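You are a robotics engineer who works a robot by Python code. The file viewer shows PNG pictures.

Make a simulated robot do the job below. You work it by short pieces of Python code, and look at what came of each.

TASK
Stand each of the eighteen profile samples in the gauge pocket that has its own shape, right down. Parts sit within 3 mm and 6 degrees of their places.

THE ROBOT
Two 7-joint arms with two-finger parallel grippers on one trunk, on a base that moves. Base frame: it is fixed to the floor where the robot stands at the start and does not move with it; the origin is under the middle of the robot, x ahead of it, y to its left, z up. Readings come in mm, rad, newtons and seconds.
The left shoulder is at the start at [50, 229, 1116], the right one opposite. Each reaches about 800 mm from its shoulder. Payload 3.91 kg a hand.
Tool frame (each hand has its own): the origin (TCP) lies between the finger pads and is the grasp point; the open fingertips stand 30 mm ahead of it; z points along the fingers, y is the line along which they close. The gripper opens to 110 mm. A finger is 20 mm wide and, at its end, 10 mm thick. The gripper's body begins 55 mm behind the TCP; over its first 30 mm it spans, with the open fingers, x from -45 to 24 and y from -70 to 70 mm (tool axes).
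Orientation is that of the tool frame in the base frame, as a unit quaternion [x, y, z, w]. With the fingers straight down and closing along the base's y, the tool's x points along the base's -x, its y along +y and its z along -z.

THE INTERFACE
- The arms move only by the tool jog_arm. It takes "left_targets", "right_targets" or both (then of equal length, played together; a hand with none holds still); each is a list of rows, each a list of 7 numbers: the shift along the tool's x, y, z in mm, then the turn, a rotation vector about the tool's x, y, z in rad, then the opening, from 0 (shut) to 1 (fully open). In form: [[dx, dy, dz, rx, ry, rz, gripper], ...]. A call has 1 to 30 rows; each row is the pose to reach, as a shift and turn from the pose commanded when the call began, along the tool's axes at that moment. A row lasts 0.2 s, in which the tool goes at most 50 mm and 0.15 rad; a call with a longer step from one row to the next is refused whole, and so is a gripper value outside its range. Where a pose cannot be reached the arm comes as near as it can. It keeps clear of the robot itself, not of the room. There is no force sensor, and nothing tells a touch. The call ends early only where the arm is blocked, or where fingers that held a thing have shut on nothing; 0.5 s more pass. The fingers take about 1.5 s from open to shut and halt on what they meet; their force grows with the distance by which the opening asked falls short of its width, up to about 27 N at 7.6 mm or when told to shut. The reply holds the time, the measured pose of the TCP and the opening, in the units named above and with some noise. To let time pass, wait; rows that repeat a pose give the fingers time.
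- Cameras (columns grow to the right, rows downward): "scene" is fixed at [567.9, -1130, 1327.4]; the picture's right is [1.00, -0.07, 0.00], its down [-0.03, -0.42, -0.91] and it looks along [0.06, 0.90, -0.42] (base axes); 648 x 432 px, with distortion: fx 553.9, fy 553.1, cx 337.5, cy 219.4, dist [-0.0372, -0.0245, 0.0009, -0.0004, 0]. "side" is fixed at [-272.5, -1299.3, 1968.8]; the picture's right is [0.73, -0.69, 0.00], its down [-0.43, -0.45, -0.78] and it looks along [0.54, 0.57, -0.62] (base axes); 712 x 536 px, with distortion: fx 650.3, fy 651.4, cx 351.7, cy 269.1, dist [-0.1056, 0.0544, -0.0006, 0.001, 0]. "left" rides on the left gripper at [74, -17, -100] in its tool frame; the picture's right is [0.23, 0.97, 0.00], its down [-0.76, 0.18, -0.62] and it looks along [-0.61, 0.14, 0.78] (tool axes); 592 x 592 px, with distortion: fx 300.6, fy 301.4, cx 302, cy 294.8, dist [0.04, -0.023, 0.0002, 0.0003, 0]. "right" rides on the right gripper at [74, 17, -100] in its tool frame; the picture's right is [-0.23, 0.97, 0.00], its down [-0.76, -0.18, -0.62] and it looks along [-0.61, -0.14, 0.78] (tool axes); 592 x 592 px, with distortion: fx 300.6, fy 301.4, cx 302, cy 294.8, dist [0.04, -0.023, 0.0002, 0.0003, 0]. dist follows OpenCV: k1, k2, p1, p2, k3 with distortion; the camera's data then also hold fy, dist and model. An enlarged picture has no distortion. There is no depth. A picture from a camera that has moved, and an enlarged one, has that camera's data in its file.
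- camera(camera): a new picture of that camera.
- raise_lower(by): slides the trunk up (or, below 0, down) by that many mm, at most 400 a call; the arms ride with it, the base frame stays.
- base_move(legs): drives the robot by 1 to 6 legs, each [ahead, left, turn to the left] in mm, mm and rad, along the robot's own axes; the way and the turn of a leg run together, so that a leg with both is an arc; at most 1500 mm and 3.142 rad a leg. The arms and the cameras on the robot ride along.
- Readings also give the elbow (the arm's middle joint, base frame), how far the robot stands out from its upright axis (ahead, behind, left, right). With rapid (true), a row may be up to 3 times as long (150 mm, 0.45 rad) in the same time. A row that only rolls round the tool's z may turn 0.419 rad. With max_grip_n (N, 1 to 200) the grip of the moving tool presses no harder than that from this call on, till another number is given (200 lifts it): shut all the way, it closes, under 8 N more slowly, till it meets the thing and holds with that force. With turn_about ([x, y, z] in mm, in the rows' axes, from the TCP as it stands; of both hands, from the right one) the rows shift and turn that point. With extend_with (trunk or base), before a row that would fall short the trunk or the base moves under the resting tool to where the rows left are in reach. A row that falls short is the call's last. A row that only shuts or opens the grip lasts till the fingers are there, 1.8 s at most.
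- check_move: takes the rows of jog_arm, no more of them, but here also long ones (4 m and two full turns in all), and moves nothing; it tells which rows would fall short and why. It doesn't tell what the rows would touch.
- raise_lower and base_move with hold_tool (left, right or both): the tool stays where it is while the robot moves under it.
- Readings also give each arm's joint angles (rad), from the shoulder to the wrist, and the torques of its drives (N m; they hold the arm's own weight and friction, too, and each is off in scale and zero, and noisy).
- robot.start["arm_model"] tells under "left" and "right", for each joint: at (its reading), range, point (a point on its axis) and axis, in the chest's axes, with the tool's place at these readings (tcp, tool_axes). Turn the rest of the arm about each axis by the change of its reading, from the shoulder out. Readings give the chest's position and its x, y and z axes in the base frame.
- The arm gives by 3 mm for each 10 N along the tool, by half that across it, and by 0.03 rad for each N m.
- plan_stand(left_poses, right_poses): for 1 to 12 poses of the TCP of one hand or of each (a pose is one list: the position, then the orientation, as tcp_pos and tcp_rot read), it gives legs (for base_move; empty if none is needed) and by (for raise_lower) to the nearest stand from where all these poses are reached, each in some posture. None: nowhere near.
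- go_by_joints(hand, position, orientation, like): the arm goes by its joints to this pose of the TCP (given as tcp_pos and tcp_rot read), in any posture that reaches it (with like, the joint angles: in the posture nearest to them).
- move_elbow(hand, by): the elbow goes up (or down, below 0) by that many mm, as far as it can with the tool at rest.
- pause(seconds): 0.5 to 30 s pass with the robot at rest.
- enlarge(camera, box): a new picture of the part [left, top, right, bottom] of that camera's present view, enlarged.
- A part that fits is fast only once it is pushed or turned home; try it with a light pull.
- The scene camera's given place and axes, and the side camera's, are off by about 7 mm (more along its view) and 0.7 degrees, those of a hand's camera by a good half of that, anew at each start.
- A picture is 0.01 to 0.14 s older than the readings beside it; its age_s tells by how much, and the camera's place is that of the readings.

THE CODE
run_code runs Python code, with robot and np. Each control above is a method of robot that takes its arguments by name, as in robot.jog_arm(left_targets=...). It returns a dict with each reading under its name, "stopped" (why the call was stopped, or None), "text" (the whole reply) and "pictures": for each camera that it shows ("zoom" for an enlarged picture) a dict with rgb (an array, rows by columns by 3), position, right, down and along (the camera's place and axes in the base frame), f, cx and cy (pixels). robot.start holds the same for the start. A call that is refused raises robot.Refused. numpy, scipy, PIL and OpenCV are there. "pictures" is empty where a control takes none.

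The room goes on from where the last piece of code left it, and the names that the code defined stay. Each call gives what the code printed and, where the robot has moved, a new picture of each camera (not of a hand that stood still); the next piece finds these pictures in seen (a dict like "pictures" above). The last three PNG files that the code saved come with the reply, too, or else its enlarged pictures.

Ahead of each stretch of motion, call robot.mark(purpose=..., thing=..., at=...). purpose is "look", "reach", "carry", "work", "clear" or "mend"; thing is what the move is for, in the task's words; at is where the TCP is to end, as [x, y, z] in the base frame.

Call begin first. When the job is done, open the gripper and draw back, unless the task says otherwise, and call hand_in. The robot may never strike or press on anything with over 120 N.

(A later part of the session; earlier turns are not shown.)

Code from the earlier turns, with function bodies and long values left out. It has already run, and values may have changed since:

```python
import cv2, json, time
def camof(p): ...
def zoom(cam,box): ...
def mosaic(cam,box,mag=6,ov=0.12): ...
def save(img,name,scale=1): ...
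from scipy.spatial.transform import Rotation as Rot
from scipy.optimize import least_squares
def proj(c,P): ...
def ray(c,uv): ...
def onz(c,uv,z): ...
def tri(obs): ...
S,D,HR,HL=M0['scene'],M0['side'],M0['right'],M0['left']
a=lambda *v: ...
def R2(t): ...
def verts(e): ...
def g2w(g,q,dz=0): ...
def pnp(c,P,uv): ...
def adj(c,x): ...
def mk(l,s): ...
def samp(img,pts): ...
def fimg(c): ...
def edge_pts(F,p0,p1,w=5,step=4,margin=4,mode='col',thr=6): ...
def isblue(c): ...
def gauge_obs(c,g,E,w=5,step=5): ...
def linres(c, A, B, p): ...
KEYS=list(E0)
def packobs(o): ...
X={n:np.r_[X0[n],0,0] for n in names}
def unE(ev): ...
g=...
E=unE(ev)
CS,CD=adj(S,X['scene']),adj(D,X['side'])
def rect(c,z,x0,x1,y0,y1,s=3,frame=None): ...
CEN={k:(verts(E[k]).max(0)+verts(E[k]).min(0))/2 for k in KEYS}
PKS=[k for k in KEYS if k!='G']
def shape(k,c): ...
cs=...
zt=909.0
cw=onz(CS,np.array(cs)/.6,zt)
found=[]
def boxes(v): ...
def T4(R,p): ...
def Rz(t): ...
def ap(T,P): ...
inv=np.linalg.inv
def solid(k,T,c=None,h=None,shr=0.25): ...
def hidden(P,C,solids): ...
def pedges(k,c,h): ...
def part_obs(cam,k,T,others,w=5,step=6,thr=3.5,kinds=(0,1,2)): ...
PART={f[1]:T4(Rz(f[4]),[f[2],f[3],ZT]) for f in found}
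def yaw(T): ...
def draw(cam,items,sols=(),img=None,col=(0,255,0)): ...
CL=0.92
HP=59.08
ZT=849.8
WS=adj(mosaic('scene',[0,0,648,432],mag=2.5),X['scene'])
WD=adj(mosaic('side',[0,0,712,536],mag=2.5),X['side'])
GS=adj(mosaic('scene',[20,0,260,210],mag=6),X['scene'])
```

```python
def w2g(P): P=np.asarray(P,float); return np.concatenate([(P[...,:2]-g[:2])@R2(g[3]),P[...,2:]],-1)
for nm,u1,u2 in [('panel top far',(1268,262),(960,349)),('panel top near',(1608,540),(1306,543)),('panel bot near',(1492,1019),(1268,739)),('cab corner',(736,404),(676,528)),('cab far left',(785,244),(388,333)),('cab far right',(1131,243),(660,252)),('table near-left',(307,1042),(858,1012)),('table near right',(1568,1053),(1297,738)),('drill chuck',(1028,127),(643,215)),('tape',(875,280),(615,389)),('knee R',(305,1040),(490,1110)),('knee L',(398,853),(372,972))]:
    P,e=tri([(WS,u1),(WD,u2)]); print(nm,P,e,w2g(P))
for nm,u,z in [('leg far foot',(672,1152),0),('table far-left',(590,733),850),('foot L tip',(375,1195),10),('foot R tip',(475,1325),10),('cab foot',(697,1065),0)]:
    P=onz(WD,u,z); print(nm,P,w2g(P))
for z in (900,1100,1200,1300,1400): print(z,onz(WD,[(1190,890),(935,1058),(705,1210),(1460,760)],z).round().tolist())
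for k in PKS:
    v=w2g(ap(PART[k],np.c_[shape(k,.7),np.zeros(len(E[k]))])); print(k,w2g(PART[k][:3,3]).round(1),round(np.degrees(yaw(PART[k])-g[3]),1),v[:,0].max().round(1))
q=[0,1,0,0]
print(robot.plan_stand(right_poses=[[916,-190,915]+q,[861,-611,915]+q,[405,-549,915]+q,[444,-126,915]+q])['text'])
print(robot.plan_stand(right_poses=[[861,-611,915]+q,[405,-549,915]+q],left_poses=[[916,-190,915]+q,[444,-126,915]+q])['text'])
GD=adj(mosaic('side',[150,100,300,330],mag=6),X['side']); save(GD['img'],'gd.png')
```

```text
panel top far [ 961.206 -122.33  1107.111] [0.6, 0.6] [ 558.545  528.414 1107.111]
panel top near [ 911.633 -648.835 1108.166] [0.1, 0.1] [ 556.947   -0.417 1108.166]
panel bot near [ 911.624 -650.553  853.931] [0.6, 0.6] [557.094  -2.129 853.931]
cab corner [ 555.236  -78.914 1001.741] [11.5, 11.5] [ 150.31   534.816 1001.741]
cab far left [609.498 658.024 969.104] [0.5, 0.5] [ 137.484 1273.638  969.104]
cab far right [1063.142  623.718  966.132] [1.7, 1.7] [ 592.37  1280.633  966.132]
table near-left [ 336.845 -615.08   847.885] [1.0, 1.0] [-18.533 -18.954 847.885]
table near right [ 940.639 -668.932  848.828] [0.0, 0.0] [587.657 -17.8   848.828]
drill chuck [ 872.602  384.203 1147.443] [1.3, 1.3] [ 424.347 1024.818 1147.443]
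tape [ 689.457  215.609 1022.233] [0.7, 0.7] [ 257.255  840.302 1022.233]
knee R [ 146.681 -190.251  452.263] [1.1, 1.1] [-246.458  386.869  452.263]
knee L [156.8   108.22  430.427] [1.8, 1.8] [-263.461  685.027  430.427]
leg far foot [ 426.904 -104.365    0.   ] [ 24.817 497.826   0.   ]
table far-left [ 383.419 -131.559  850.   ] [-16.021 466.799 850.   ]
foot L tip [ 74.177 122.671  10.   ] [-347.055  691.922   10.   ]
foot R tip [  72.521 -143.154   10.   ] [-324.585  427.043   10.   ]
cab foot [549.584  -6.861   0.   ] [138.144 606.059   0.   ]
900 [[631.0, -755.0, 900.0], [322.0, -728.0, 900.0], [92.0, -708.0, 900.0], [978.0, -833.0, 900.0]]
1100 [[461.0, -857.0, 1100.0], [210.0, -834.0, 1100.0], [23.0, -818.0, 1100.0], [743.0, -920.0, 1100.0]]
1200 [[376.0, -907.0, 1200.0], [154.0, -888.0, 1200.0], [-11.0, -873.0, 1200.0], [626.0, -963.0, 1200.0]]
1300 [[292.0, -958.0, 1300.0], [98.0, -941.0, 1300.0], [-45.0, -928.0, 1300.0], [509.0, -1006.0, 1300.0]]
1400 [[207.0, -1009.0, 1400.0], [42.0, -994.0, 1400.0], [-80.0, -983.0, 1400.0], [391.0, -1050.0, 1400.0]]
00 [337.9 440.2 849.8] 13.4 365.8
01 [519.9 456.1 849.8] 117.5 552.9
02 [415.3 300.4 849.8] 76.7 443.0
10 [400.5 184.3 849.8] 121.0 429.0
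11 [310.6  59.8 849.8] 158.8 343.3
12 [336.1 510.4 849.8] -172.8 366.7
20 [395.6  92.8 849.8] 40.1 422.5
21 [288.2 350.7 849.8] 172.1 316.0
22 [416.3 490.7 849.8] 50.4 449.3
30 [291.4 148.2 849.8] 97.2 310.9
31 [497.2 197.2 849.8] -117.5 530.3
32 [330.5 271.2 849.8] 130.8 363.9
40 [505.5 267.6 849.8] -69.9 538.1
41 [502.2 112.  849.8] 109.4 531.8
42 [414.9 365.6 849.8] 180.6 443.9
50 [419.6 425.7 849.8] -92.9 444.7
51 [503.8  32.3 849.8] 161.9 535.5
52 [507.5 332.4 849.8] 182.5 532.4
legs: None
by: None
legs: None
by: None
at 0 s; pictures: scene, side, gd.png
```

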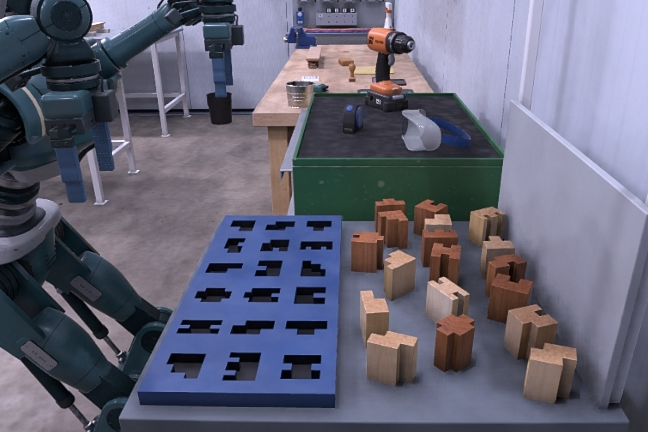

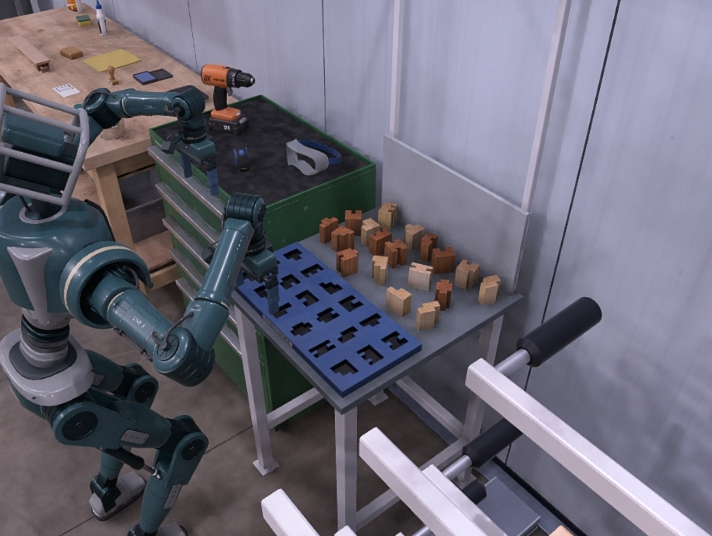

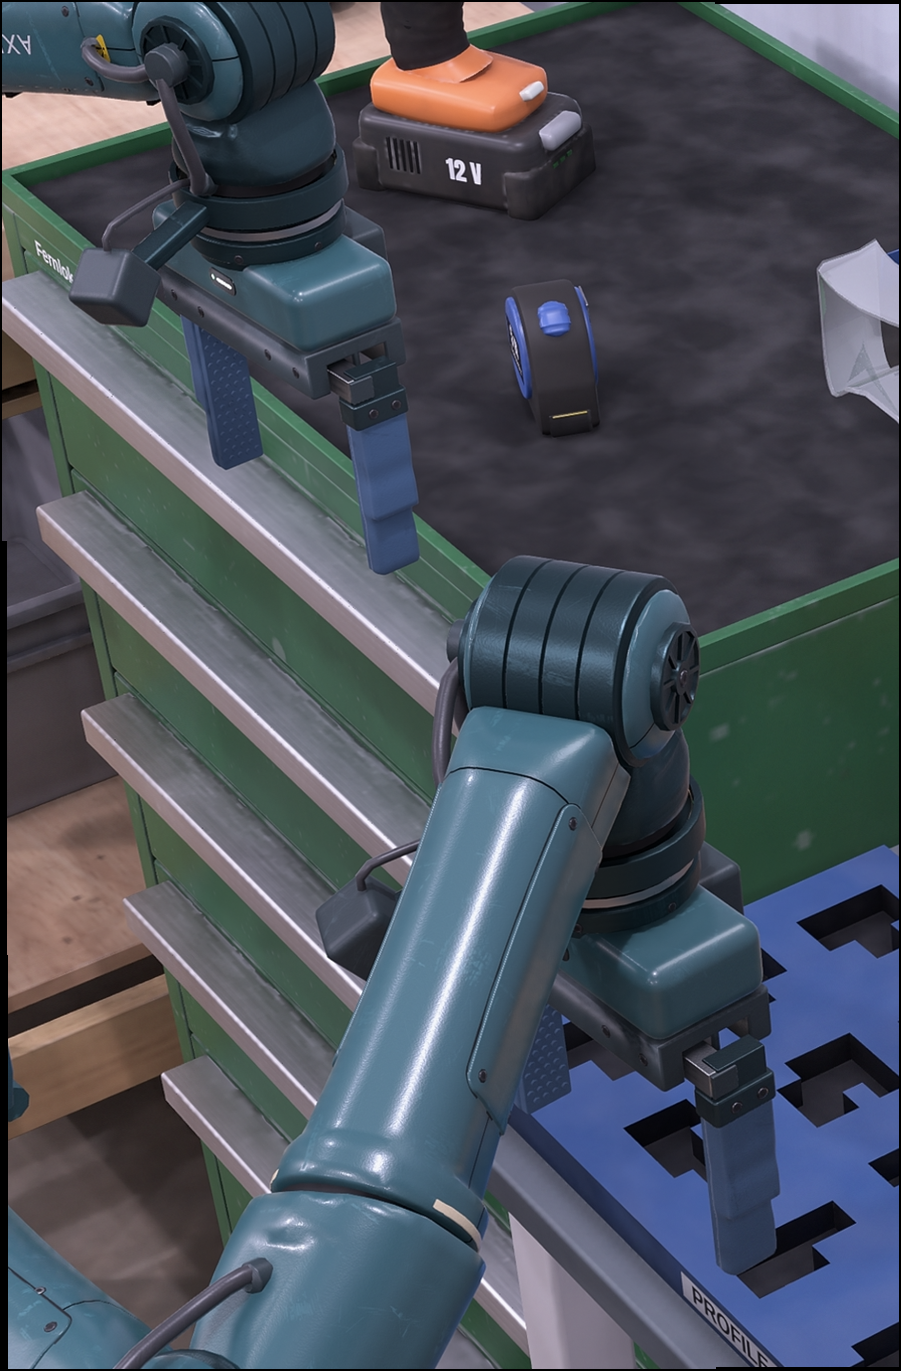

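```python
AM=robot.start['arm_model']
def fk(h,q):
    m=AM[h];T=np.eye(4);pts=[];axs=[]
    for i in range(7):
        p=np.array(m['point'][i]);ax=np.array(m['axis'][i]);ax=ax/np.linalg.norm(ax)
        pts.append(ap(T,p));axs.append(T[:3,:3]@ax)
        R=Rot.from_rotvec(ax*(q[i]-m['at'][i])).as_matrix();T=T@T4(R,p-R@p)
    return T@T4(np.array(m['tool_axes']).T,m['tcp']),np.array(pts),np.array(axs)
for h in('left','right'):
    T,p,ax=fk(h,np.zeros(7));print(h);print(T);print(np.c_[p,ax])
CR,CLf=adj(HR,X['right']),adj(HL,X['left'])
# pocket depth: bottom of wall under a known corner
for c,k,i,uv in [(CR,'50',1,a(1343,257)/.8),(CLf,'31',2,a(95,511)/.8),(CS,'00',1,a(326,643)/.6)]:
    P=g2w(g,verts(E[k])[i]); ds=np.arange(10,25,.1); e=[np.linalg.norm(proj(c,P-[0,0,d])-uv) for d in ds]; print(k,ds[np.argmin(e)],min(e))
RK=adj(mosaic('right',[0,0,296,296],mag=3),X['right']); save(RK['img'],'rk.png')
```

```text
left
[[  -1.      -0.      -0.      49.864]
 [  -0.       1.      -0.     228.978]
 [   0.      -0.      -1.    -800.048]
 [   0.       0.       0.       1.   ]]
[[  50.     164.6      0.       0.      -1.       0.   ]
 [  50.     229.       0.       1.       0.      -0.   ]
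 [  49.987  228.962  -93.04     0.       0.       1.   ]
 [  69.913  228.991 -310.059    0.      -1.       0.   ]
 [  49.95   228.966 -406.051    0.       0.       1.   ]
 [  49.906  228.923 -610.048    0.      -1.       0.   ]
 [  49.861  228.965 -665.048    0.       0.       1.   ]]
right
[[  -1.       0.      -0.      50.127]
 [   0.       1.      -0.    -228.918]
 [   0.      -0.      -1.    -800.05 ]
 [   0.       0.       0.       1.   ]]
[[  50.    -164.6      0.       0.      -1.       0.   ]
 [  50.    -229.       0.      -1.       0.       0.   ]
 [  49.997 -228.965  -92.957   -0.      -0.      -1.   ]
 [  69.978 -229.062 -310.036   -0.      -1.       0.   ]
 [  50.025 -228.998 -406.009   -0.       0.      -1.   ]
 [  50.014 -228.936 -610.05     0.      -1.       0.   ]
 [  50.083 -228.974 -665.05    -0.      -0.      -1.   ]]
50 13.299999999999988 0.5299681040561711
31 15.099999999999982 5.711556474022959
00 15.59999999999998 20.98010648838355
at 0 s; pictures: rk.png
```

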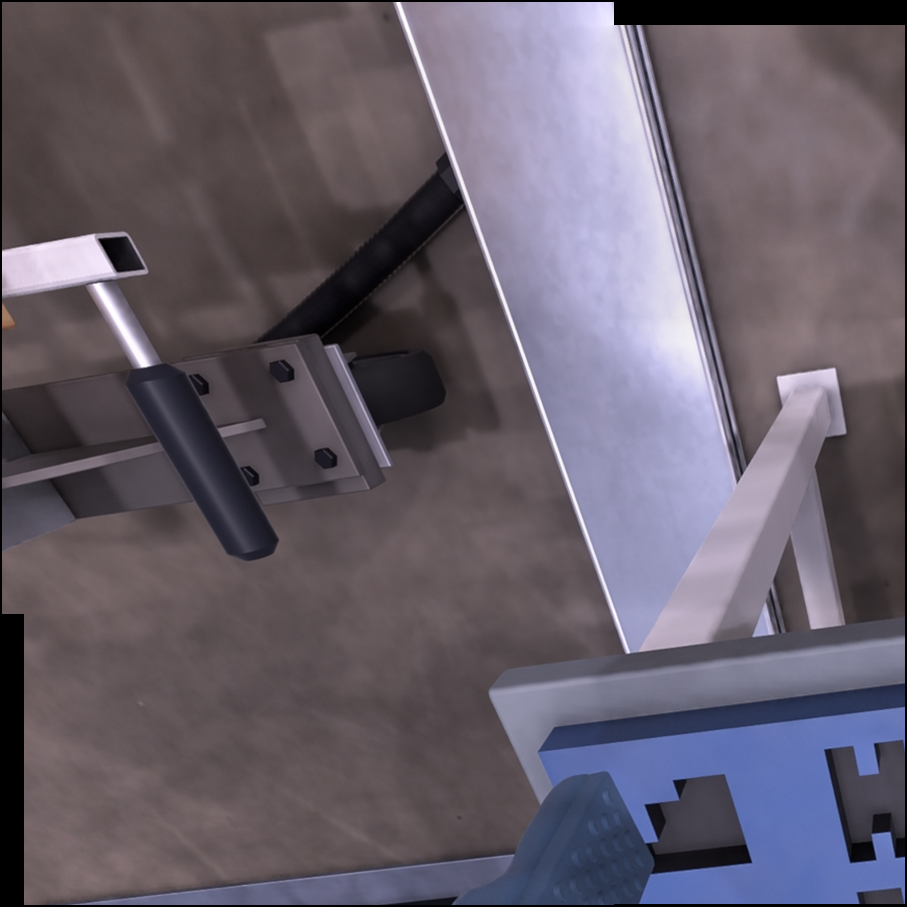

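```python
P1,e=tri([(RK,(157,372)),(WD,(1165,1135))]);print(P1,e)
P2,e=tri([(RK,(112,235)),(WD,(1068,1155))]);print(P2,e)
for z in (1250,1300,1350,1400,1450): print(z,onz(WD,[(1305,880),(1183,897),(925,1066),(690,1222)],z).round().tolist())
# floor depth by edge strength
for c in (CS,CD,CR,CLf):
    F=fimg(c); sc=[]; ds=np.arange(8,22,.2)
    for d in ds:
        t=0
        for k in PKS:
            P=g2w(g,verts(E[k]),-d); Q=np.roll(P,-1,0); top=np.float32(proj(c,P+[0,0,d]))
            for p0,p1 in zip(proj(c,P),proj(c,Q)):
                tt=(p1-p0)/np.linalg.norm(p1-p0);n=a(-tt[1],tt[0]); pp=[p for p in p0+np.linspace(.2,.8,4)[:,None]*(p1-p0) if cv2.pointPolygonTest(top,tuple(p),True)>6]
                if pp:
                    pp=np.array(pp)[None]; t+=np.minimum(np.abs(samp(F,pp+n*.7)-samp(F,pp-n*.7)).sum(-1),60).sum()
        sc.append(t)
    print(c['name'],ds[np.argmax(sc)],max(sc)/np.median(sc))
# robot's front outline: scene picture, points on planes of constant y
def ony(c,uv,y):
    d=ray(c,uv);return c['C']+d*((y-c['C'][1])/d[...,1])[...,None]
print('pelvis',ony(WS,(165,540),0),ony(WS,(165,540),80),ony(WS,(150,590),-100))
print('thigh R',ony(WS,[(120,700),(175,780),(240,850),(300,920),(355,950)],-140))
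print('knee L',ony(WS,[(420,768),(445,790)],140),ony(WD,[(410,950),(405,990)],110))
print('chest',ony(WS,[(250,370),(310,215)],0),ony(WD,[(300,590),(280,545)],-60))
```

```text
[ 321.866 -816.037  788.191] [147.0, 147.0]
[ 264.791 -774.56   797.926] [128.6, 128.6]
1250 [[394.0, -977.0, 1250.0], [326.0, -933.0, 1250.0], [118.0, -914.0, 1250.0], [-38.0, -901.0, 1250.0]]
1300 [[347.0, -1000.0, 1300.0], [284.0, -959.0, 1300.0], [91.0, -941.0, 1300.0], [-55.0, -928.0, 1300.0]]
1350 [[301.0, -1022.0, 1350.0], [242.0, -984.0, 1350.0], [63.0, -967.0, 1350.0], [-71.0, -956.0, 1350.0]]
1400 [[254.0, -1044.0, 1400.0], [200.0, -1009.0, 1400.0], [36.0, -994.0, 1400.0], [-88.0, -983.0, 1400.0]]
1450 [[208.0, -1066.0, 1450.0], [159.0, -1034.0, 1450.0], [8.0, -1021.0, 1450.0], [-104.0, -1011.0, 1450.0]]
scene 15.999999999999972 7.08247
side 15.799999999999972 12.678375
right 15.799999999999972 6.6128483
left 15.999999999999972 4.9327455
pelvis [ 38.92    0.    855.655] [  1.465  80.    821.759] [  64.471 -100.     854.04 ]
thigh R [[  39.082 -140.     774.77 ]
 [  66.237 -140.     695.617]
 [ 105.518 -140.     621.327]
 [ 142.848 -140.     542.85 ]
 [ 185.209 -140.     506.01 ]]
knee L [[184.652 140.    516.074]
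 [207.629 140.    486.135]] [[212.045 110.    430.271]
 [191.477 110.    368.229]]
chest [[ 140.942    0.    1008.379]
 [ 212.005    0.    1135.69 ]] [[ 145.186  -60.    1122.241]
 [ 138.941  -60.    1175.494]]
at 0 s; pictures: none, as the robot has not moved
```

```python
for u in [(1305,880),(1165,1135),(1150,1230)]: print(u,tri([(RK,(157,372)),(WD,u)]))
for u in [(1183,897),(925,1066),(690,1222),(1068,1155),(845,1310)]: print(u,tri([(RK,(112,235)),(WD,u)]))
print(tri([(RK,(255,555)),(WD,(1200,1205))]))
d=ray(RK,(157,372)); print(proj(WD,RK['C']+d*np.arange(400,1500,100)[:,None]))
# distance from the grip's thickness
for uv,w in [((1385,820),88),((1215,1105),70)]:
    print([ (WD['C']+ray(WD,uv)/(ray(WD,uv)@WD['R'][2])*WD['f']*dia/w).round() for dia in (40,45,50,55,60)])
```

```text
(1305, 880) (array([ 375.779, -768.956,  987.43 ]), [239.2, 239.2])
(1165, 1135) (array([ 321.866, -816.037,  788.191]), [147.0, 147.0])
(1150, 1230) (array([ 305.323, -850.516,  714.356]), [124.8, 124.8])
(1183, 897) (array([ 331.585, -716.499,  991.995]), [206.8, 206.8])
(925, 1066) (array([ 242.004, -684.808,  872.534]), [84.3, 84.3])
(690, 1222) (array([ 137.055, -665.524,  808.375]), [29.7, 29.7])
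(1068, 1155) (array([ 264.791, -774.56 ,  797.926]), [128.6, 128.6])
(845, 1310) (array([ 168.279, -756.095,  710.634]), [17.2, 17.2])
(array([ 388.738, -873.786,  679.438]), [107.2, 107.2])
[[ 760.004 1084.821]
 [ 808.87  1186.574]
 [ 856.634 1286.033]
 [ 903.333 1383.276]
 [ 949.003 1478.374]
 [ 993.677 1571.399]
 [1037.388 1662.418]
 [1080.166 1751.495]
 [1122.04  1838.691]
 [1163.04  1924.065]
 [1203.192 2007.674]]
[array([  243., -1080.,  1474.]), array([  308., -1053.,  1413.]), array([  372., -1026.,  1351.]), array([ 437., -999., 1289.]), array([ 502., -972., 1227.])]
[array([  236., -1031.,  1220.]), array([ 300., -998., 1126.]), array([ 364., -965., 1032.]), array([ 428., -932.,  939.]), array([ 492., -899.,  845.])]
at 0 s; pictures: none, as the robot has not moved
```

```python
def Rv(v): return Rot.from_rotvec(v).as_matrix()
RNG=np.array(AM['right']['range'])
PS=np.radians(np.arange(0,360,6))
def wrap(x): return (x+np.pi)%(2*np.pi)-np.pi
def rodr(ax,t):
    K=np.array([[0,-ax[2],ax[1]],[ax[2],0,-ax[0]],[-ax[1],ax[0],0]]); t=np.asarray(t,float)[...,None,None]
    return np.eye(3)+np.sin(t)*K+(1-np.cos(t))*(K@K)
L1,L2=np.hypot(20,310),np.hypot(20,300); A0=np.arctan2(20,310)+np.arctan2(20,300)
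def ik(T,br,s=-1):
    """T tool in chest frame; all swivels; br sign of q6"""
    sh=a(50,229*s,0);W=T[:3,3]-190*T[:3,2]-sh;d=np.linalg.norm(W)
    c=(d*d-L1**2-L2**2)/(2*L1*L2)
    if abs(c)>=1: return None
    q4=np.arccos(c)+A0;R4=rodr([0,-1,0],q4);w0=a(20,0,-310)+R4@a(-20,0,-300)
    ax=np.cross(w0,W);n=np.linalg.norm(ax);Ra=rodr(ax/n,np.arctan2(n,w0@W))
    R=rodr(W/d,PS)@Ra
    b=np.arcsin(np.clip(-R[:,1,2],-1,1));a1=np.arctan2(R[:,0,2],R[:,2,2]);c1=np.arctan2(R[:,1,0],R[:,1,1])
    M=np.swapaxes(R@R4,1,2)@T[:3,:3]@np.diag([-1,1,-1.])
    be=-br*np.arccos(np.clip(M[:,2,2],-1,1));sg=np.sign(be)
    al=np.arctan2(M[:,1,2]*sg,M[:,0,2]*sg);ga=np.arctan2(M[:,2,1]*sg,-M[:,2,0]*sg)
    f=np.full(len(PS),q4)
    Q=np.vstack([np.stack([-a1,s*b,s*c1,f,s*al,-be,s*ga],1),np.stack([wrap(-a1+np.pi),wrap(s*(np.pi-b)),wrap(s*c1+np.pi),f,s*al,-be,s*ga],1)])
    el=sh+R@a(20,0,-310)
    return Q,np.vstack([el,el]),d
def margin(T,br,s=-1,full=False):
    o=ik(T,br,s)
    if o is None: return (-1,None,None) if full else -1
    Q,el,d=o; m=np.minimum(Q-RNG[:,0],RNG[:,1]-Q).min(1); m=np.minimum(m,(608-d)/100)
    m=np.where((el[:,1]*s<190)&(el[:,0]<260),-1,m)
    i=np.argmax(m)
    return (m[i],Q[i],el[i]) if full else m[i]
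def boxpts(lo,hi,st=6):
    gr=[np.linspace(l,h,max(2,int((h-l)/st)+2)) for l,h in zip(lo,hi)]
    P=np.stack(np.meshgrid(*gr,indexing='ij'),-1).reshape(-1,3)
    return P[((P==lo)|(P==hi)).any(1)]
def cyl(r,z0,z1): return np.array([(r*np.cos(t),r*np.sin(t),z) for t in np.arange(0,6.28,.35) for z in np.linspace(z0,z1,4)])
BODYB=[((-25,-58,-102),(25,58,-55)),((-45,-28,-102),(-24,28,-62)),((-13,-70,-70),(13,70,-55)),((58,-3,-135),(102,40,-88))]
BODY=np.vstack([boxpts(l,h,16) for l,h in BODYB]+[cyl(42,-150,-100),cyl(54,-230,-150)])
def fingb(gap): 
    o=[]
    for s in(1,-1):
        for (x,t,z0,z1) in((10,10,5,30),(11,15,-42,5),(13,16,-55,-42)):
            y=sorted([s*gap/2,s*(gap/2+t)]); o.append(((-x,y[0],z0),(x,y[1],z1)))
    return o
def fingers(gap): return np.vstack([boxpts(l,h,5) for l,h in fingb(gap)])
def sdist(P,sol):
    T,lo,hi=sol;p=ap(inv(T),P)[:,None];d=np.maximum(lo-p,p-hi)
    return (np.linalg.norm(np.maximum(d,0),axis=-1)+np.minimum(d.max(-1),0)).min()
TG=T4(Rz(g[3]),[g[0],g[1],0]); DEP=15.9
POCK={k:T4(Rz(g[3]),g2w(g,CEN[k],-DEP)) for k in PKS}
SYM=['02','10','11','20','51']
def contacts(k,ax):
    b=boxes(shape(k,.65)); o=1-ax; out=[]
    ar=(b[:,2]-b[:,0])*(b[:,3]-b[:,1]); cg=((b[:,:2]+b[:,2:])/2*ar[:,None]).sum(0)/ar.sum()
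    for off in np.arange(-22,22.1,1):
        ss=off+np.arange(-9.75,10,.5); sw=off+np.arange(-14,14.1,.5)
        def prof(ss):
            ins=(b[None,:,o]<=ss[:,None])&(b[None,:,o+2]>=ss[:,None])
            return np.where(ins,b[None,:,ax],99).min(1),np.where(ins,b[None,:,ax+2],-99).max(1)
        lo,hi=prof(ss); l2,h2=prof(sw)
        if abs(l2.min()-b[:,ax].min())>.3 or abs(h2.max()-b[:,ax+2].max())>.3: continue
        c1=ss[lo<l2.min()+.3];c2=ss[hi>h2.max()-.3]
        if len(c1)==0 or len(c2)==0: continue
        ov=min(c1.max(),c2.max())-max(c1.min(),c2.min())+.5; cov=min(len(c1),len(c2))*.5
        out.append((min(ov,cov+4)-0.5*abs(off-cg[o]),off,ov,cov,hi.max()-lo.min()))
    return max(out)
CON={(k,ax):contacts(k,ax) for k in PKS for ax in(0,1)}
for k in PKS: print(k,np.round(CON[k,0],1),np.round(CON[k,1],1))
def graspT(k,ax,sg,tilt,off=None,dep=19):
    """tool in the part's frame; the point 17 mm ahead of the TCP lies dep under the top"""
    off=CON[k,ax][1] if off is None else off
    y=np.zeros(3);y[ax]=sg;z=a(0,0,-1);R=np.stack([np.cross(y,z),y,z],1)@Rv([0,-np.radians(tilt),0])
    p=a(0,0,HP-dep);p[1-ax]=off
    return T4(R,p-17*R[:,2])
print(graspT('01',0,1,25))
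```

```text
00 [15.5 13.  20.  20.  45.9] [11.1 13.  16.  16.  47.9]
01 [16.   0.  16.  16.  39.9] [19.9  2.  20.  20.  53.9]
02 [10.   0.  20.   6.  47.9] [20.   0.  20.  20.  45.9]
10 [14.   0.  20.  10.  57.9] [20.   0.  20.  20.  31.9]
11 [ 8.   0.   8.  14.  57.9] [20.   0.  20.  20.  31.9]
12 [17.5  6.  19.  19.  57.9] [20.   0.  20.  20.  31.9]
20 [20.   0.  20.  20.  53.9] [20.   0.  20.  20.  39.9]
21 [13.   0.  16.   9.  53.9] [19.9  1.  20.  20.  39.9]
22 [11.   0.  20.   7.  45.9] [19.9 -2.  20.  20.  47.9]
30 [15.5  6.  17.5 17.5 57.9] [19.9 -4.  20.  20.  31.9]
31 [ 11.  -17.   19.5  19.5  39.9] [19.8  2.  20.  20.  53.9]
32 [ 15.7 -12.   19.5  19.5  39.9] [ 10.4 -10.   14.   14.   53.9]
40 [ 9.4  2.  20.   5.5 31.9] [18.1  4.  20.  20.  58. ]
41 [19.6 -1.  20.  20.  47.9] [11.8  1.  20.   8.  45.9]
42 [19.8  2.  20.  20.  57.9] [17.  0. 17. 17. 32.]
50 [19.1  5.  20.  20.  45.9] [17.4  8.  20.  20.  47.9]
51 [10.   0.  10.  15.  53.9] [20.   0.  20.  20.  39.9]
52 [19.2  6.  20.  20.  47.9] [19.   0.  19.  19.  45.9]
[[ 0.     1.     0.     0.   ]
 [ 0.906  0.    -0.423  7.185]
 [-0.423  0.    -0.906 55.487]
 [ 0.     0.     0.     1.   ]]
at 0 s; pictures: none, as the robot has not moved
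```

```python
def envclear(Tw,gap):
    P=w2g(ap(Tw,np.vstack([BODY,FING(gap)])))
    d1=np.where(P[:,2]<1115,557-P[:,0],np.hypot(np.maximum(557-P[:,0],0),P[:,2]-1115)).min()
    d2=np.hypot(np.maximum(575-P[:,1],0),np.maximum(P[:,2]-975,0)).min()
    return min(d1,d2)
from functools import lru_cache
@lru_cache(None)
def _F(gp): return fingers(gp)
def FING(gap): return _F(int(round(gap)))
OPT={}
for k in PKS:
    OPT[k]=[]
    for ax in(0,1):
        for sg in(1,-1):
            for tilt in(-30,-20,-10,0,10,20,30):
                Gt=graspT(k,ax,sg,tilt);Tp=PART[k]@Gt; ec=envclear(Tp,CON[k,ax][4]+14)
                if ec<8: continue
                for fl in((0,1) if k in SYM else (0,)):
                    Tq=POCK[k]@T4(Rz(np.pi*fl),[0,0,0])@Gt
                    if envclear(Tq,70)<8: continue
                    OPT[k].append(dict(k=k,ax=ax,sg=sg,tilt=tilt,fl=fl,Tp=Tp,Tq=Tq,ec=ec))
print({k:len(v) for k,v in OPT.items()})
TORSO=(np.eye(4),np.array([[-120,-190,-190],[-100,-130,110],[-100,-150,-500]]),np.array([[150,190,110],[200,130,450],[80,150,-190]]))
def chestT(st): return TG@T4(Rz(np.radians(st[2])),[st[0],st[1],st[3]])
def up(T,d): T=T.copy();T[2,3]+=d;return T
def evalopt(o,Ci,br):
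    m=min(margin(Ci@o['Tp'],br),9)
    if m<0: return m
    m=min(m,margin(Ci@up(o['Tq'],60),br))
    if m<0: return m
    return min(m,(sdist(ap(Ci@up(o['Tq'],30),BODY),TORSO)-15)/100)
t0=time.time();out=[]
for u0 in(-130,-160):
  for v0 in(380,440,500):
    for hd in(-15,0,15):
      for zc in(1150,1210,1270):
        Ci=inv(chestT((u0,v0,hd,zc)))
        for br in(1,-1):
            ms=[max(evalopt(o,Ci,br) for o in OPT[k] if o['tilt'] in(0,20,30,-20)) for k in PKS]
            out.append((round(min(ms),2),round(np.mean(np.minimum(ms,.3)),3),u0,v0,hd,zc,br,[k for k,m in zip(PKS,ms) if m<.15]))
out.sort(reverse=True);print(time.time()-t0)
for o in out[:30]:print(o)
```

```text
{'00': 25, '01': 0, '02': 50, '10': 52, '11': 56, '12': 8, '20': 56, '21': 28, '22': 16, '30': 28, '31': 8, '32': 28, '40': 3, '41': 3, '42': 24, '50': 22, '51': 8, '52': 4}
Traceback (most recent call last):
  File "code17", line 39, in <module>
    ms=[max(evalopt(o,Ci,br) for o in OPT[k] if o['tilt'] in(0,20,30,-20)) for k in PKS]
        ~~~^^^^^^^^^^^^^^^^^^^^^^^^^^^^^^^^^^^^^^^^^^^^^^^^^^^^^^^^^^^^^^^
ValueError: max() iterable argument is empty
at 0 s; pictures: none, as the robot has not moved
```

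```python
CON['01',0]=(10,13,20,10,39.9)
def mkopts(k,tilts=(-30,-20,-10,0,10,20,30)):
    O=[]
    for ax in(0,1):
        for sg in(1,-1):
            for tilt in tilts:
                Gt=graspT(k,ax,sg,tilt);Tp=PART[k]@Gt; ec=envclear(Tp,CON[k,ax][4]+14)
                if ec<8: continue
                for fl in((0,1) if k in SYM else (0,)):
                    Tq=POCK[k]@T4(Rz(np.pi*fl),[0,0,0])@Gt
                    if envclear(Tq,70)<8: continue
                    O.append(dict(k=k,ax=ax,sg=sg,tilt=tilt,fl=fl,Tp=Tp,Tq=Tq,ec=ec))
    return O
OPT['01']=mkopts('01')
for k in['01','40','41','52','51','31','12']: print(k,[(o['ax'],o['sg'],o['tilt'],round(o['ec'])) for o in OPT[k]])
t0=time.time();out=[]
for u0 in(-130,-160):
  for v0 in(380,440,500):
    for hd in(-15,0,15):
      for zc in(1150,1210,1270):
        Ci=inv(chestT((u0,v0,hd,zc)))
        for br in(1,-1):
            ms=[max(evalopt(o,Ci,br) for o in OPT[k] if o['tilt'] in(0,20,30,-20)) for k in PKS]
            out.append((round(min(ms),2),round(np.mean(np.minimum(ms,.3)),3),u0,v0,hd,zc,br,[k for k,m in zip(PKS,ms) if m<.15]))
out.sort(reverse=True);print(time.time()-t0)
for o in out[:30]:print(o)
```

```text
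01 [(0, 1, 10, 9), (0, 1, 20, 19), (0, 1, 30, 18)]
40 [(0, -1, 10, 11), (0, -1, 20, 25), (0, -1, 30, 24)]
41 [(0, 1, 10, 16), (0, 1, 20, 27), (0, 1, 30, 26)]
52 [(1, 1, -30, 12), (1, -1, 10, 18), (1, -1, 20, 33), (1, -1, 30, 33)]
51 [(1, 1, -30, 18), (1, 1, -30, 18), (1, -1, 10, 15), (1, -1, 10, 15), (1, -1, 20, 29), (1, -1, 20, 29), (1, -1, 30, 27), (1, -1, 30, 27)]
31 [(0, 1, -30, 42), (0, 1, -20, 20), (0, -1, 0, 21), (0, -1, 10, 35), (0, -1, 20, 46), (0, -1, 30, 44), (1, 1, -30, 9), (1, -1, 30, 10)]
12 [(0, 1, 0, 22), (0, 1, 10, 37), (0, 1, 20, 51), (0, 1, 30, 50), (0, -1, -30, 50), (0, -1, -20, 48), (0, -1, -10, 33), (0, -1, 0, 20)]
25.969022274017334
(np.float64(-0.0), np.float64(0.249), -160, 440, 0, 1270, 1, ['01', '22', '31', '40'])
(np.float64(-0.0), np.float64(0.243), -160, 440, 0, 1270, -1, ['01', '22', '31', '40'])
(np.float64(-0.02), np.float64(0.225), -160, 380, 0, 1210, -1, ['00', '01', '10', '22', '40'])
(np.float64(-0.02), np.float64(0.224), -160, 380, 0, 1210, 1, ['00', '01', '10', '22', '40'])
(np.float64(-0.04), np.float64(0.21), -160, 380, 15, 1270, 1, ['00', '01', '10', '20', '40'])
(np.float64(-0.04), np.float64(0.208), -160, 380, 15, 1270, -1, ['00', '01', '10', '20', '40'])
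(np.float64(-0.04), np.float64(0.176), -130, 380, 0, 1210, 1, ['00', '01', '10', '20', '22', '30', '40'])
(np.float64(-0.04), np.float64(0.174), -130, 380, 0, 1210, -1, ['00', '01', '10', '20', '22', '30', '40'])
(np.float64(-0.05), np.float64(0.199), -130, 440, -15, 1210, -1, ['01', '22', '40', '41', '50'])
(np.float64(-0.06), np.float64(0.21), -160, 380, 0, 1150, -1, ['00', '01', '10', '20', '22', '40'])
(np.float64(-0.06), np.float64(0.209), -160, 380, 0, 1150, 1, ['00', '01', '10', '20', '22', '40'])
(np.float64(-0.06), np.float64(0.203), -130, 440, -15, 1150, 1, ['01', '22', '31', '40', '41', '50'])
(np.float64(-0.06), np.float64(0.201), -130, 440, -15, 1150, -1, ['01', '22', '31', '40', '41', '50'])
(np.float64(-0.07), np.float64(0.24), -160, 500, 0, 1270, -1, ['22', '40'])
(np.float64(-0.07), np.float64(0.238), -160, 500, 0, 1270, 1, ['22', '40'])
(np.float64(-0.07), np.float64(0.234), -130, 440, 0, 1270, 1, ['01', '20', '22', '40'])
(np.float64(-0.07), np.float64(0.234), -130, 440, 0, 1270, -1, ['01', '20', '22', '40'])
(np.float64(-0.08), np.float64(0.22), -130, 500, -15, 1210, -1, ['40', '41', '50', '51'])
(np.float64(-0.08), np.float64(0.215), -130, 500, -15, 1210, 1, ['01', '40', '41', '50', '51'])
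(np.float64(-0.08), np.float64(0.199), -130, 440, -15, 1210, 1, ['01', '22', '40', '41', '50'])
(np.float64(-0.09), np.float64(0.224), -160, 440, 0, 1210, 1, ['01', '20', '22', '40'])
(np.float64(-0.09), np.float64(0.219), -160, 440, 0, 1210, -1, ['01', '20', '22', '40'])
(np.float64(-0.09), np.float64(0.164), -130, 380, 0, 1150, 1, ['00', '01', '10', '20', '22', '30', '40', '41'])
(np.float64(-0.09), np.float64(0.163), -130, 380, 0, 1150, -1, ['00', '01', '10', '20', '22', '30', '40', '41'])
(np.float64(-0.11), np.float64(0.168), -130, 380, 15, 1270, 1, ['00', '01', '10', '12', '20', '22', '30', '40'])
(np.float64(-0.11), np.float64(0.165), -130, 380, 15, 1270, -1, ['00', '01', '10', '12', '20', '22', '30', '40'])
(np.float64(-0.12), np.float64(0.217), -130, 500, -15, 1150, 1, ['01', '22', '40', '50'])
(np.float64(-0.12), np.float64(0.217), -130, 500, -15, 1150, -1, ['22', '40', '41', '50'])
(np.float64(-0.13), np.float64(0.221), -160, 440, 0, 1150, 1, ['01', '10', '20', '22', '40'])
(np.float64(-0.13), np.float64(0.216), -160, 440, 0, 1150, -1, ['01', '10', '20', '22', '40'])
at 0 s; pictures: none, as the robot has not moved
```

```python
print(w2g(onz(WS,[(736,404),(1250,402)],967)),w2g(onz(WD,[(938,420),(700,518)],967)))
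def envclear(Tw,gap):
    P=w2g(ap(Tw,np.vstack([BODY,FING(gap)])))
    d1=np.where(P[:,2]<1115,557-P[:,0],np.hypot(np.maximum(557-P[:,0],0),P[:,2]-1115)).min()
    d2=np.hypot(np.maximum(600-P[:,1],0),np.maximum(P[:,2]-970,0)).min()
    return min(d1,d2)
SOLP={k:solid(k,PART[k],c=.65,shr=0) for k in PKS};SOLQ={k:solid(k,POCK[k],c=.65,shr=0) for k in PKS}
for k in PKS:
    OPT[k]=mkopts(k,(-20,-12,0,12,20))
    for o in OPT[k]:
        w=CON[k,o['ax']][4]
        P=ap(o['Tp'],FING(w+12));o['cp']={q:round(d,1) for q in PKS if q!=k and np.linalg.norm(PART[q][:2,3]-PART[k][:2,3])<125 and (d:=sdist(P,SOLP[q]))<4}
        P=ap(o['Tq'],FING(w+8));o['cq']={q:round(d,1) for q in PKS if q!=k and np.linalg.norm(POCK[q][:2,3]-POCK[k][:2,3])<125 and (d:=sdist(P,SOLQ[q]))<3}
    for ax in(0,1):
        oo=sorted([o for o in OPT[k] if o['ax']==ax],key=lambda o:abs(o['tilt']))
        if oo: print(k,ax,oo[0]['tilt'],'pick',{q:float(d) for q,d in oo[0]['cp'].items()},'place',{q:float(d) for q,d in oo[0]['cq'].items()})
t0=time.time();out=[]
for u0 in(-140,-165,-190):
  for v0 in(410,440,470,500):
    for hd in(-8,0,8,16):
      for zc in(1220,1250,1280):
        Ci=inv(chestT((u0,v0,hd,zc)))
        for br in(1,-1):
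            ms=[max(evalopt(o,Ci,br) for o in OPT[k]) for k in PKS]
            out.append((round(float(min(ms)),2),round(float(np.mean(np.minimum(ms,.3))),3),u0,v0,hd,zc,br,[k for k,m in zip(PKS,ms) if m<.15]))
out.sort(reverse=True);print(time.time()-t0)
for o in out[:25]:print(o)
```

```text
[[136.122 608.773 967.   ]
 [581.588 612.329 967.   ]] [[591.263 603.588 967.   ]
 [222.907 598.488 967.   ]]
00 0 0 pick {} place {}
00 1 0 pick {} place {}
01 0 12 pick {} place {}
02 0 0 pick {'42': 2.9} place {}
02 1 0 pick {} place {}
10 0 0 pick {} place {'11': -1.1}
10 1 0 pick {} place {}
11 0 0 pick {} place {'10': -1.0, '12': -1.1}
11 1 0 pick {} place {}
12 0 0 pick {'22': 3.8} place {'11': -1.0}
12 1 0 pick {} place {}
20 0 0 pick {} place {'21': 2.9}
20 1 0 pick {} place {}
21 0 0 pick {} place {'20': 2.9}
21 1 0 pick {} place {}
22 0 0 pick {} place {}
22 1 0 pick {} place {}
30 0 0 pick {} place {}
30 1 0 pick {} place {}
31 0 0 pick {'40': -1.0} place {}
32 0 0 pick {} place {}
32 1 0 pick {} place {}
40 0 12 pick {'52': 3.3} place {}
41 0 12 pick {} place {}
42 0 0 pick {} place {}
42 1 0 pick {'02': 0.9, '50': -0.3} place {}
50 0 0 pick {'22': -7.0, '42': -0.0} place {}
50 1 0 pick {} place {}
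51 1 12 pick {} place {}
52 1 12 pick {'40': -0.3} place {}
45.07113289833069
(-0.0, 0.2, -165, 410, 8, 1280, 1, ['00', '01', '10', '20', '22', '30', '31', '40'])
(-0.0, 0.199, -165, 410, 8, 1280, -1, ['00', '01', '10', '20', '22', '30', '31', '40'])
(-0.01, 0.188, -165, 410, 8, 1250, -1, ['00', '01', '10', '20', '30', '31', '40'])
(-0.01, 0.182, -165, 410, 8, 1250, 1, ['00', '01', '10', '20', '22', '30', '31', '40'])
(-0.02, 0.212, -165, 440, 8, 1280, -1, ['01', '10', '20', '30', '31', '40'])
(-0.02, 0.207, -165, 440, 8, 1280, 1, ['01', '10', '20', '30', '31', '40'])
(-0.02, 0.183, -140, 410, 0, 1250, -1, ['00', '01', '10', '20', '22', '30', '31', '40'])
(-0.02, 0.182, -140, 410, 0, 1250, 1, ['00', '01', '10', '20', '22', '30', '31', '40'])
(-0.02, 0.165, -140, 410, 0, 1220, -1, ['00', '01', '10', '20', '22', '30', '31', '40'])
(-0.02, 0.164, -140, 410, 0, 1220, 1, ['00', '01', '10', '20', '22', '30', '31', '40'])
(-0.03, 0.201, -140, 440, 0, 1280, 1, ['01', '10', '20', '30', '31', '40'])
(-0.03, 0.201, -140, 440, 0, 1280, -1, ['01', '10', '20', '30', '31', '40'])
(-0.03, 0.193, -190, 440, 8, 1250, 1, ['01', '10', '20', '30', '31', '40', '51'])
(-0.03, 0.191, -190, 440, 8, 1250, -1, ['01', '10', '20', '30', '31', '40', '51'])
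(-0.03, 0.182, -140, 410, 8, 1280, -1, ['00', '01', '10', '20', '30', '31', '40'])
(-0.03, 0.177, -140, 410, 8, 1280, 1, ['00', '01', '10', '20', '30', '31', '40'])
(-0.04, 0.202, -190, 410, 16, 1280, -1, ['01', '10', '20', '30', '31', '40'])
(-0.04, 0.198, -190, 410, 16, 1280, 1, ['01', '10', '20', '30', '31', '40'])
(-0.04, 0.191, -140, 440, 0, 1250, -1, ['01', '10', '20', '30', '31', '40'])
(-0.04, 0.19, -165, 470, 0, 1250, -1, ['01', '20', '30', '31', '40', '41', '51'])
(-0.04, 0.188, -140, 440, 0, 1250, 1, ['01', '10', '20', '22', '30', '31', '40'])
(-0.04, 0.188, -165, 470, 0, 1250, 1, ['01', '20', '30', '31', '40', '41', '51'])
(-0.05, 0.212, -140, 470, 0, 1280, -1, ['01', '10', '20', '30', '31', '40'])
(-0.05, 0.205, -140, 470, 0, 1280, 1, ['01', '10', '20', '30', '31', '40'])
(-0.05, 0.186, -190, 410, 16, 1250, -1, ['01', '10', '20', '30', '31', '40'])
at 0 s; pictures: none, as the robot has not moved
```

```python
print(' '*26,'    '.join(PKS))
for zc in(1190,1260):
 for u0 in(-140,-170,-200,-250,-300):
  for v0 in(440,490,540):
    for hd in(0,):
        Ci=inv(chestT((u0,v0,hd,zc)))
        ms=[max(evalopt(o,Ci,-1) for o in OPT[k] if o['tilt']==0 or k in('01','40','41','51','52','31')) for k in PKS]
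        print(str((u0,v0,hd,zc)).ljust(24),' '.join('%5.2f'%m for m in ms))
for k in('40','31','01'):
  for st in[(-140,490,0,1260),(-140,400,0,1260),(-200,400,0,1260)]:
    Ci=inv(chestT(st))
    for o in OPT[k]:
        if o['tilt']>0: print(k,st,o['tilt'],'pick %.2f'%margin(Ci@o['Tp'],-1),margin(Ci@up(o['Tq'],60),-1,full=True),round(sdist(ap(Ci@up(o['Tq'],30),BODY),TORSO)))
```

```text
00    01    02    10    11    12    20    21    22    30    31    32    40    41    42    50    51    52
(-140, 440, 0, 1190)     -0.03 -0.00  0.37 -0.25 -0.01  0.25 -0.31 -0.05  0.22 -0.19 -0.00  0.24 -0.11  0.25  0.42 -0.27  0.49  0.55
(-140, 490, 0, 1190)      0.11  0.12  0.48 -0.15  0.06  0.31 -0.29 -0.04  0.23 -0.28 -0.03  0.20 -0.21  0.23  0.33 -0.27  0.33  0.66
(-140, 540, 0, 1190)      0.26  0.24  0.61 -0.02  0.17  0.40 -0.22  0.01  0.27 -0.31  0.02  0.22 -0.29  0.12  0.26 -0.02  0.13  0.62
(-170, 440, 0, 1190)      0.04 -0.03  0.48 -0.16  0.09  0.34 -0.21  0.06 -0.02 -0.11  0.06  0.35 -0.03  0.16  0.44  0.03  0.20  0.29
(-170, 490, 0, 1190)      0.17  0.12  0.58 -0.07  0.16  0.42 -0.19  0.07  0.19 -0.18  0.07  0.31 -0.13  0.12  0.44  0.03  0.05  0.37
(-170, 540, 0, 1190)      0.32  0.23  0.65  0.05  0.26  0.50 -0.13  0.11  0.36 -0.21  0.12  0.33 -0.19 -0.00  0.37  0.03 -1.00  0.41
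(-200, 440, 0, 1190)      0.13 -1.00  0.28 -0.06  0.20  0.27 -0.11  0.16 -1.00 -0.02  0.17  0.46  0.00 -0.00  0.16 -1.00 -1.00  0.00
(-200, 490, 0, 1190)      0.25 -1.00  0.34  0.02  0.26  0.44 -0.09  0.17 -1.00 -0.08  0.18  0.42 -0.07 -1.00  0.26  0.10 -1.00  0.08
(-200, 540, 0, 1190)      0.39 -1.00  0.35  0.12  0.35  0.53 -0.04  0.21  0.08 -0.11  0.22  0.42 -0.10 -1.00  0.33  0.13 -1.00  0.11
(-250, 440, 0, 1190)      0.14 -1.00 -1.00 -0.00  0.38 -1.00 -1.00  0.35 -1.00  0.14 -1.00  0.60 -1.00 -1.00 -1.00 -1.00 -1.00 -1.00
(-250, 490, 0, 1190)      0.32 -1.00 -1.00 -1.00  0.44  0.11 -1.00  0.36 -1.00  0.09 -1.00  0.61 -1.00 -1.00 -1.00 -1.00 -1.00 -1.00
(-250, 540, 0, 1190)      0.45 -1.00 -1.00 -1.00  0.31  0.30 -1.00  0.40 -1.00  0.07 -1.00  0.61 -1.00 -1.00 -1.00 -1.00 -1.00 -1.00
(-300, 440, 0, 1190)     -1.00 -1.00 -1.00 -1.00  0.20 -1.00 -1.00  0.45 -1.00  0.29 -1.00  0.11 -1.00 -1.00 -1.00 -1.00 -1.00 -1.00
(-300, 490, 0, 1190)     -1.00 -1.00 -1.00 -1.00  0.05 -1.00 -1.00  0.55 -1.00  0.25 -1.00  0.14 -1.00 -1.00 -1.00 -1.00 -1.00 -1.00
(-300, 540, 0, 1190)     -0.01 -1.00 -1.00 -1.00 -1.00 -1.00 -1.00  0.58 -1.00  0.25 -1.00  0.12 -1.00 -1.00 -1.00 -1.00 -1.00 -1.00
(-140, 440, 0, 1260)      0.04  0.08  0.42 -0.16  0.06  0.31 -0.21  0.02  0.09 -0.11  0.06  0.30 -0.03  0.27  0.47 -0.27  0.31  0.40
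(-140, 490, 0, 1260)      0.17  0.15  0.53 -0.07  0.13  0.37 -0.20  0.03  0.28 -0.18  0.05  0.26 -0.12  0.26  0.38 -0.27  0.16  0.49
(-140, 540, 0, 1260)      0.31  0.24  0.66  0.05  0.23  0.45 -0.14  0.08  0.32 -0.21  0.10  0.27 -0.18  0.10  0.32 -0.27 -1.00  0.52
(-170, 440, 0, 1260)      0.11 -1.00  0.41 -0.08  0.15  0.30 -0.12  0.12 -1.00 -0.04  0.13  0.40 -0.04  0.12  0.28  0.03  0.04  0.12
(-170, 490, 0, 1260)      0.23 -1.00  0.47  0.00  0.22  0.46 -0.11  0.13  0.04 -0.10  0.14  0.36 -0.02 -0.00  0.39  0.03 -1.00  0.20
(-170, 540, 0, 1260)      0.37  0.06  0.48  0.11  0.31  0.55 -0.06  0.17  0.21 -0.13  0.19  0.38 -0.10 -1.00  0.42  0.03 -1.00  0.24
(-200, 440, 0, 1260)      0.18 -1.00  0.13  0.01  0.25  0.17 -0.03  0.22 -1.00  0.05  0.12  0.51 -1.00 -1.00  0.01 -1.00 -1.00 -1.00
(-200, 490, 0, 1260)      0.30 -1.00  0.18  0.08  0.31  0.39 -0.02  0.23 -1.00 -0.01  0.12  0.47 -1.00 -1.00  0.11 -1.00 -1.00 -1.00
(-200, 540, 0, 1260)      0.44 -1.00  0.20  0.18  0.40  0.55 -0.02  0.27 -1.00 -0.03  0.08  0.46 -1.00 -1.00  0.18  0.06 -1.00 -1.00
(-250, 440, 0, 1260)     -0.01 -1.00 -1.00 -1.00  0.43 -1.00 -1.00  0.40 -1.00  0.20 -1.00  0.44 -1.00 -1.00 -1.00 -1.00 -1.00 -1.00
(-250, 490, 0, 1260)      0.17 -1.00 -1.00 -1.00  0.35 -1.00 -1.00  0.41 -1.00  0.15 -1.00  0.47 -1.00 -1.00 -1.00 -1.00 -1.00 -1.00
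(-250, 540, 0, 1260)      0.31 -1.00 -1.00 -1.00  0.16  0.15 -1.00  0.45 -1.00  0.13 -1.00  0.45 -1.00 -1.00 -1.00 -1.00 -1.00 -1.00
(-300, 440, 0, 1260)     -1.00 -1.00 -1.00 -1.00  0.05 -1.00 -1.00  0.29 -1.00  0.35 -1.00 -1.00 -1.00 -1.00 -1.00 -1.00 -1.00 -1.00
(-300, 490, 0, 1260)     -1.00 -1.00 -1.00 -1.00 -1.00 -1.00 -1.00  0.39 -1.00  0.32 -1.00 -0.01 -1.00 -1.00 -1.00 -1.00 -1.00 -1.00
(-300, 540, 0, 1260)     -1.00 -1.00 -1.00 -1.00 -1.00 -1.00 -1.00  0.45 -1.00  0.25 -1.00 -0.03 -1.00 -1.00 -1.00 -1.00 -1.00 -1.00
40 (-140, 490, 0, 1260) 12 pick 0.26 (np.float64(-0.12419618649321107), array([ 2.26 , -0.217, -2.688,  2.637,  0.062, -0.469,  1.958]), array([ 293.57 , -153.751,  177.515])) -19
40 (-140, 490, 0, 1260) 20 pick 0.49 (np.float64(-0.147639439801877), array([ 2.052,  0.211, -2.7  ,  2.661,  0.252, -0.579,  1.389]), array([ 328.673, -285.694,  125.009])) -19
40 (-140, 400, 0, 1260) 12 pick 0.21 (np.float64(0.07106451035651462), array([ 2.226, -0.287, -2.363,  2.442,  0.773, -0.418,  1.502]), array([ 291.365, -127.864,  167.376])) -19
40 (-140, 400, 0, 1260) 20 pick 0.44 (np.float64(0.01481255950223792), array([ 2.252, -0.327, -2.476,  2.498,  0.105, -0.462,  2.102]), array([ 284.931, -117.836,  170.147])) -19
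40 (-200, 400, 0, 1260) 12 pick -1.00 (np.float64(0.20587795161407207), array([ 2.061, -0.001, -2.359,  2.307,  1.219, -0.513,  0.782]), array([ 330.17 , -214.579,  133.406])) 41
40 (-200, 400, 0, 1260) 20 pick -1.00 (np.float64(0.15580704911263155), array([ 1.994,  0.124, -2.391,  2.357,  0.917, -0.486,  0.928]), array([ 338.011, -253.927,  113.702])) 41
31 (-140, 490, 0, 1260) 12 pick 0.47 (np.float64(0.02473121100433806), array([ 1.869,  1.138, -2.389,  2.489,  1.244, -0.942, -0.215]), array([ 190.458, -504.668,   27.906])) 58
31 (-140, 490, 0, 1260) 20 pick 0.69 (np.float64(0.048795652298513126), array([ 1.818,  1.29 , -2.355,  2.464,  1.322, -0.859, -0.424]), array([ 150.051, -522.899,   10.627])) 63
31 (-140, 400, 0, 1260) 12 pick 0.46 (np.float64(0.06674559140053171), array([ 1.951,  0.56 , -2.433,  2.447,  1.174, -0.714,  0.34 ]), array([ 305.971, -382.53 ,   86.065])) 57
31 (-140, 400, 0, 1260) 20 pick 0.65 (np.float64(0.0536735072116703), array([ 1.911,  0.715, -2.455,  2.46 ,  1.097, -0.625,  0.247]), array([ 283.635, -422.691,   66.32 ])) 57
31 (-200, 400, 0, 1260) 12 pick -1.00 (np.float64(0.26028817048535524), array([ 1.804,  0.687, -2.225,  2.253,  1.39 , -0.858, -0.019]), array([ 295.878, -413.228,   45.871])) 114
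31 (-200, 400, 0, 1260) 20 pick 0.08 (np.float64(0.24903490435653808), array([ 1.839,  0.762, -2.31 ,  2.264,  1.401, -0.679, -0.111]), array([ 279.704, -432.301,   49.041])) 114
01 (-140, 490, 0, 1260) 12 pick -0.01 (np.float64(0.18640256225127994), array([ 1.967, -0.212,  2.339,  2.327, -1.244, -0.636, -0.573]), array([ 337.733, -177.839,  105.32 ])) 149
01 (-140, 490, 0, 1260) 20 pick 0.23 (np.float64(0.1462850308768462), array([-0.975,  1.447,  0.544,  2.367,  0.952, -1.569,  2.357]), array([  36.391, -537.902,  -29.911])) 134
01 (-140, 400, 0, 1260) 12 pick -1.00 (np.float64(0.052216382649059145), array([ 1.752,  1.421, -2.235,  2.461,  1.102, -1.438,  2.684]), array([ 112.931, -533.202,   -0.978])) 91
01 (-140, 400, 0, 1260) 20 pick -1.00 (np.float64(0.04488021916273999), array([ 1.763,  1.268, -2.299,  2.468,  1.058, -1.529,  2.85 ]), array([ 157.229, -520.458,    7.348])) 72
01 (-200, 400, 0, 1260) 12 pick -1.00 (np.float64(0.24778309408994525), array([ 1.857,  1.241, -2.293,  2.265,  1.235, -1.35 ,  2.642]), array([ 163.704, -517.418,   19.652])) 140
01 (-200, 400, 0, 1260) 20 pick -1.00 (np.float64(0.2414973408093095), array([ 1.688,  1.167, -2.138,  2.272,  1.156, -1.514,  2.746]), array([ 187.572, -507.469,    5.389])) 127
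at 0 s; pictures: none, as the robot has not moved
```

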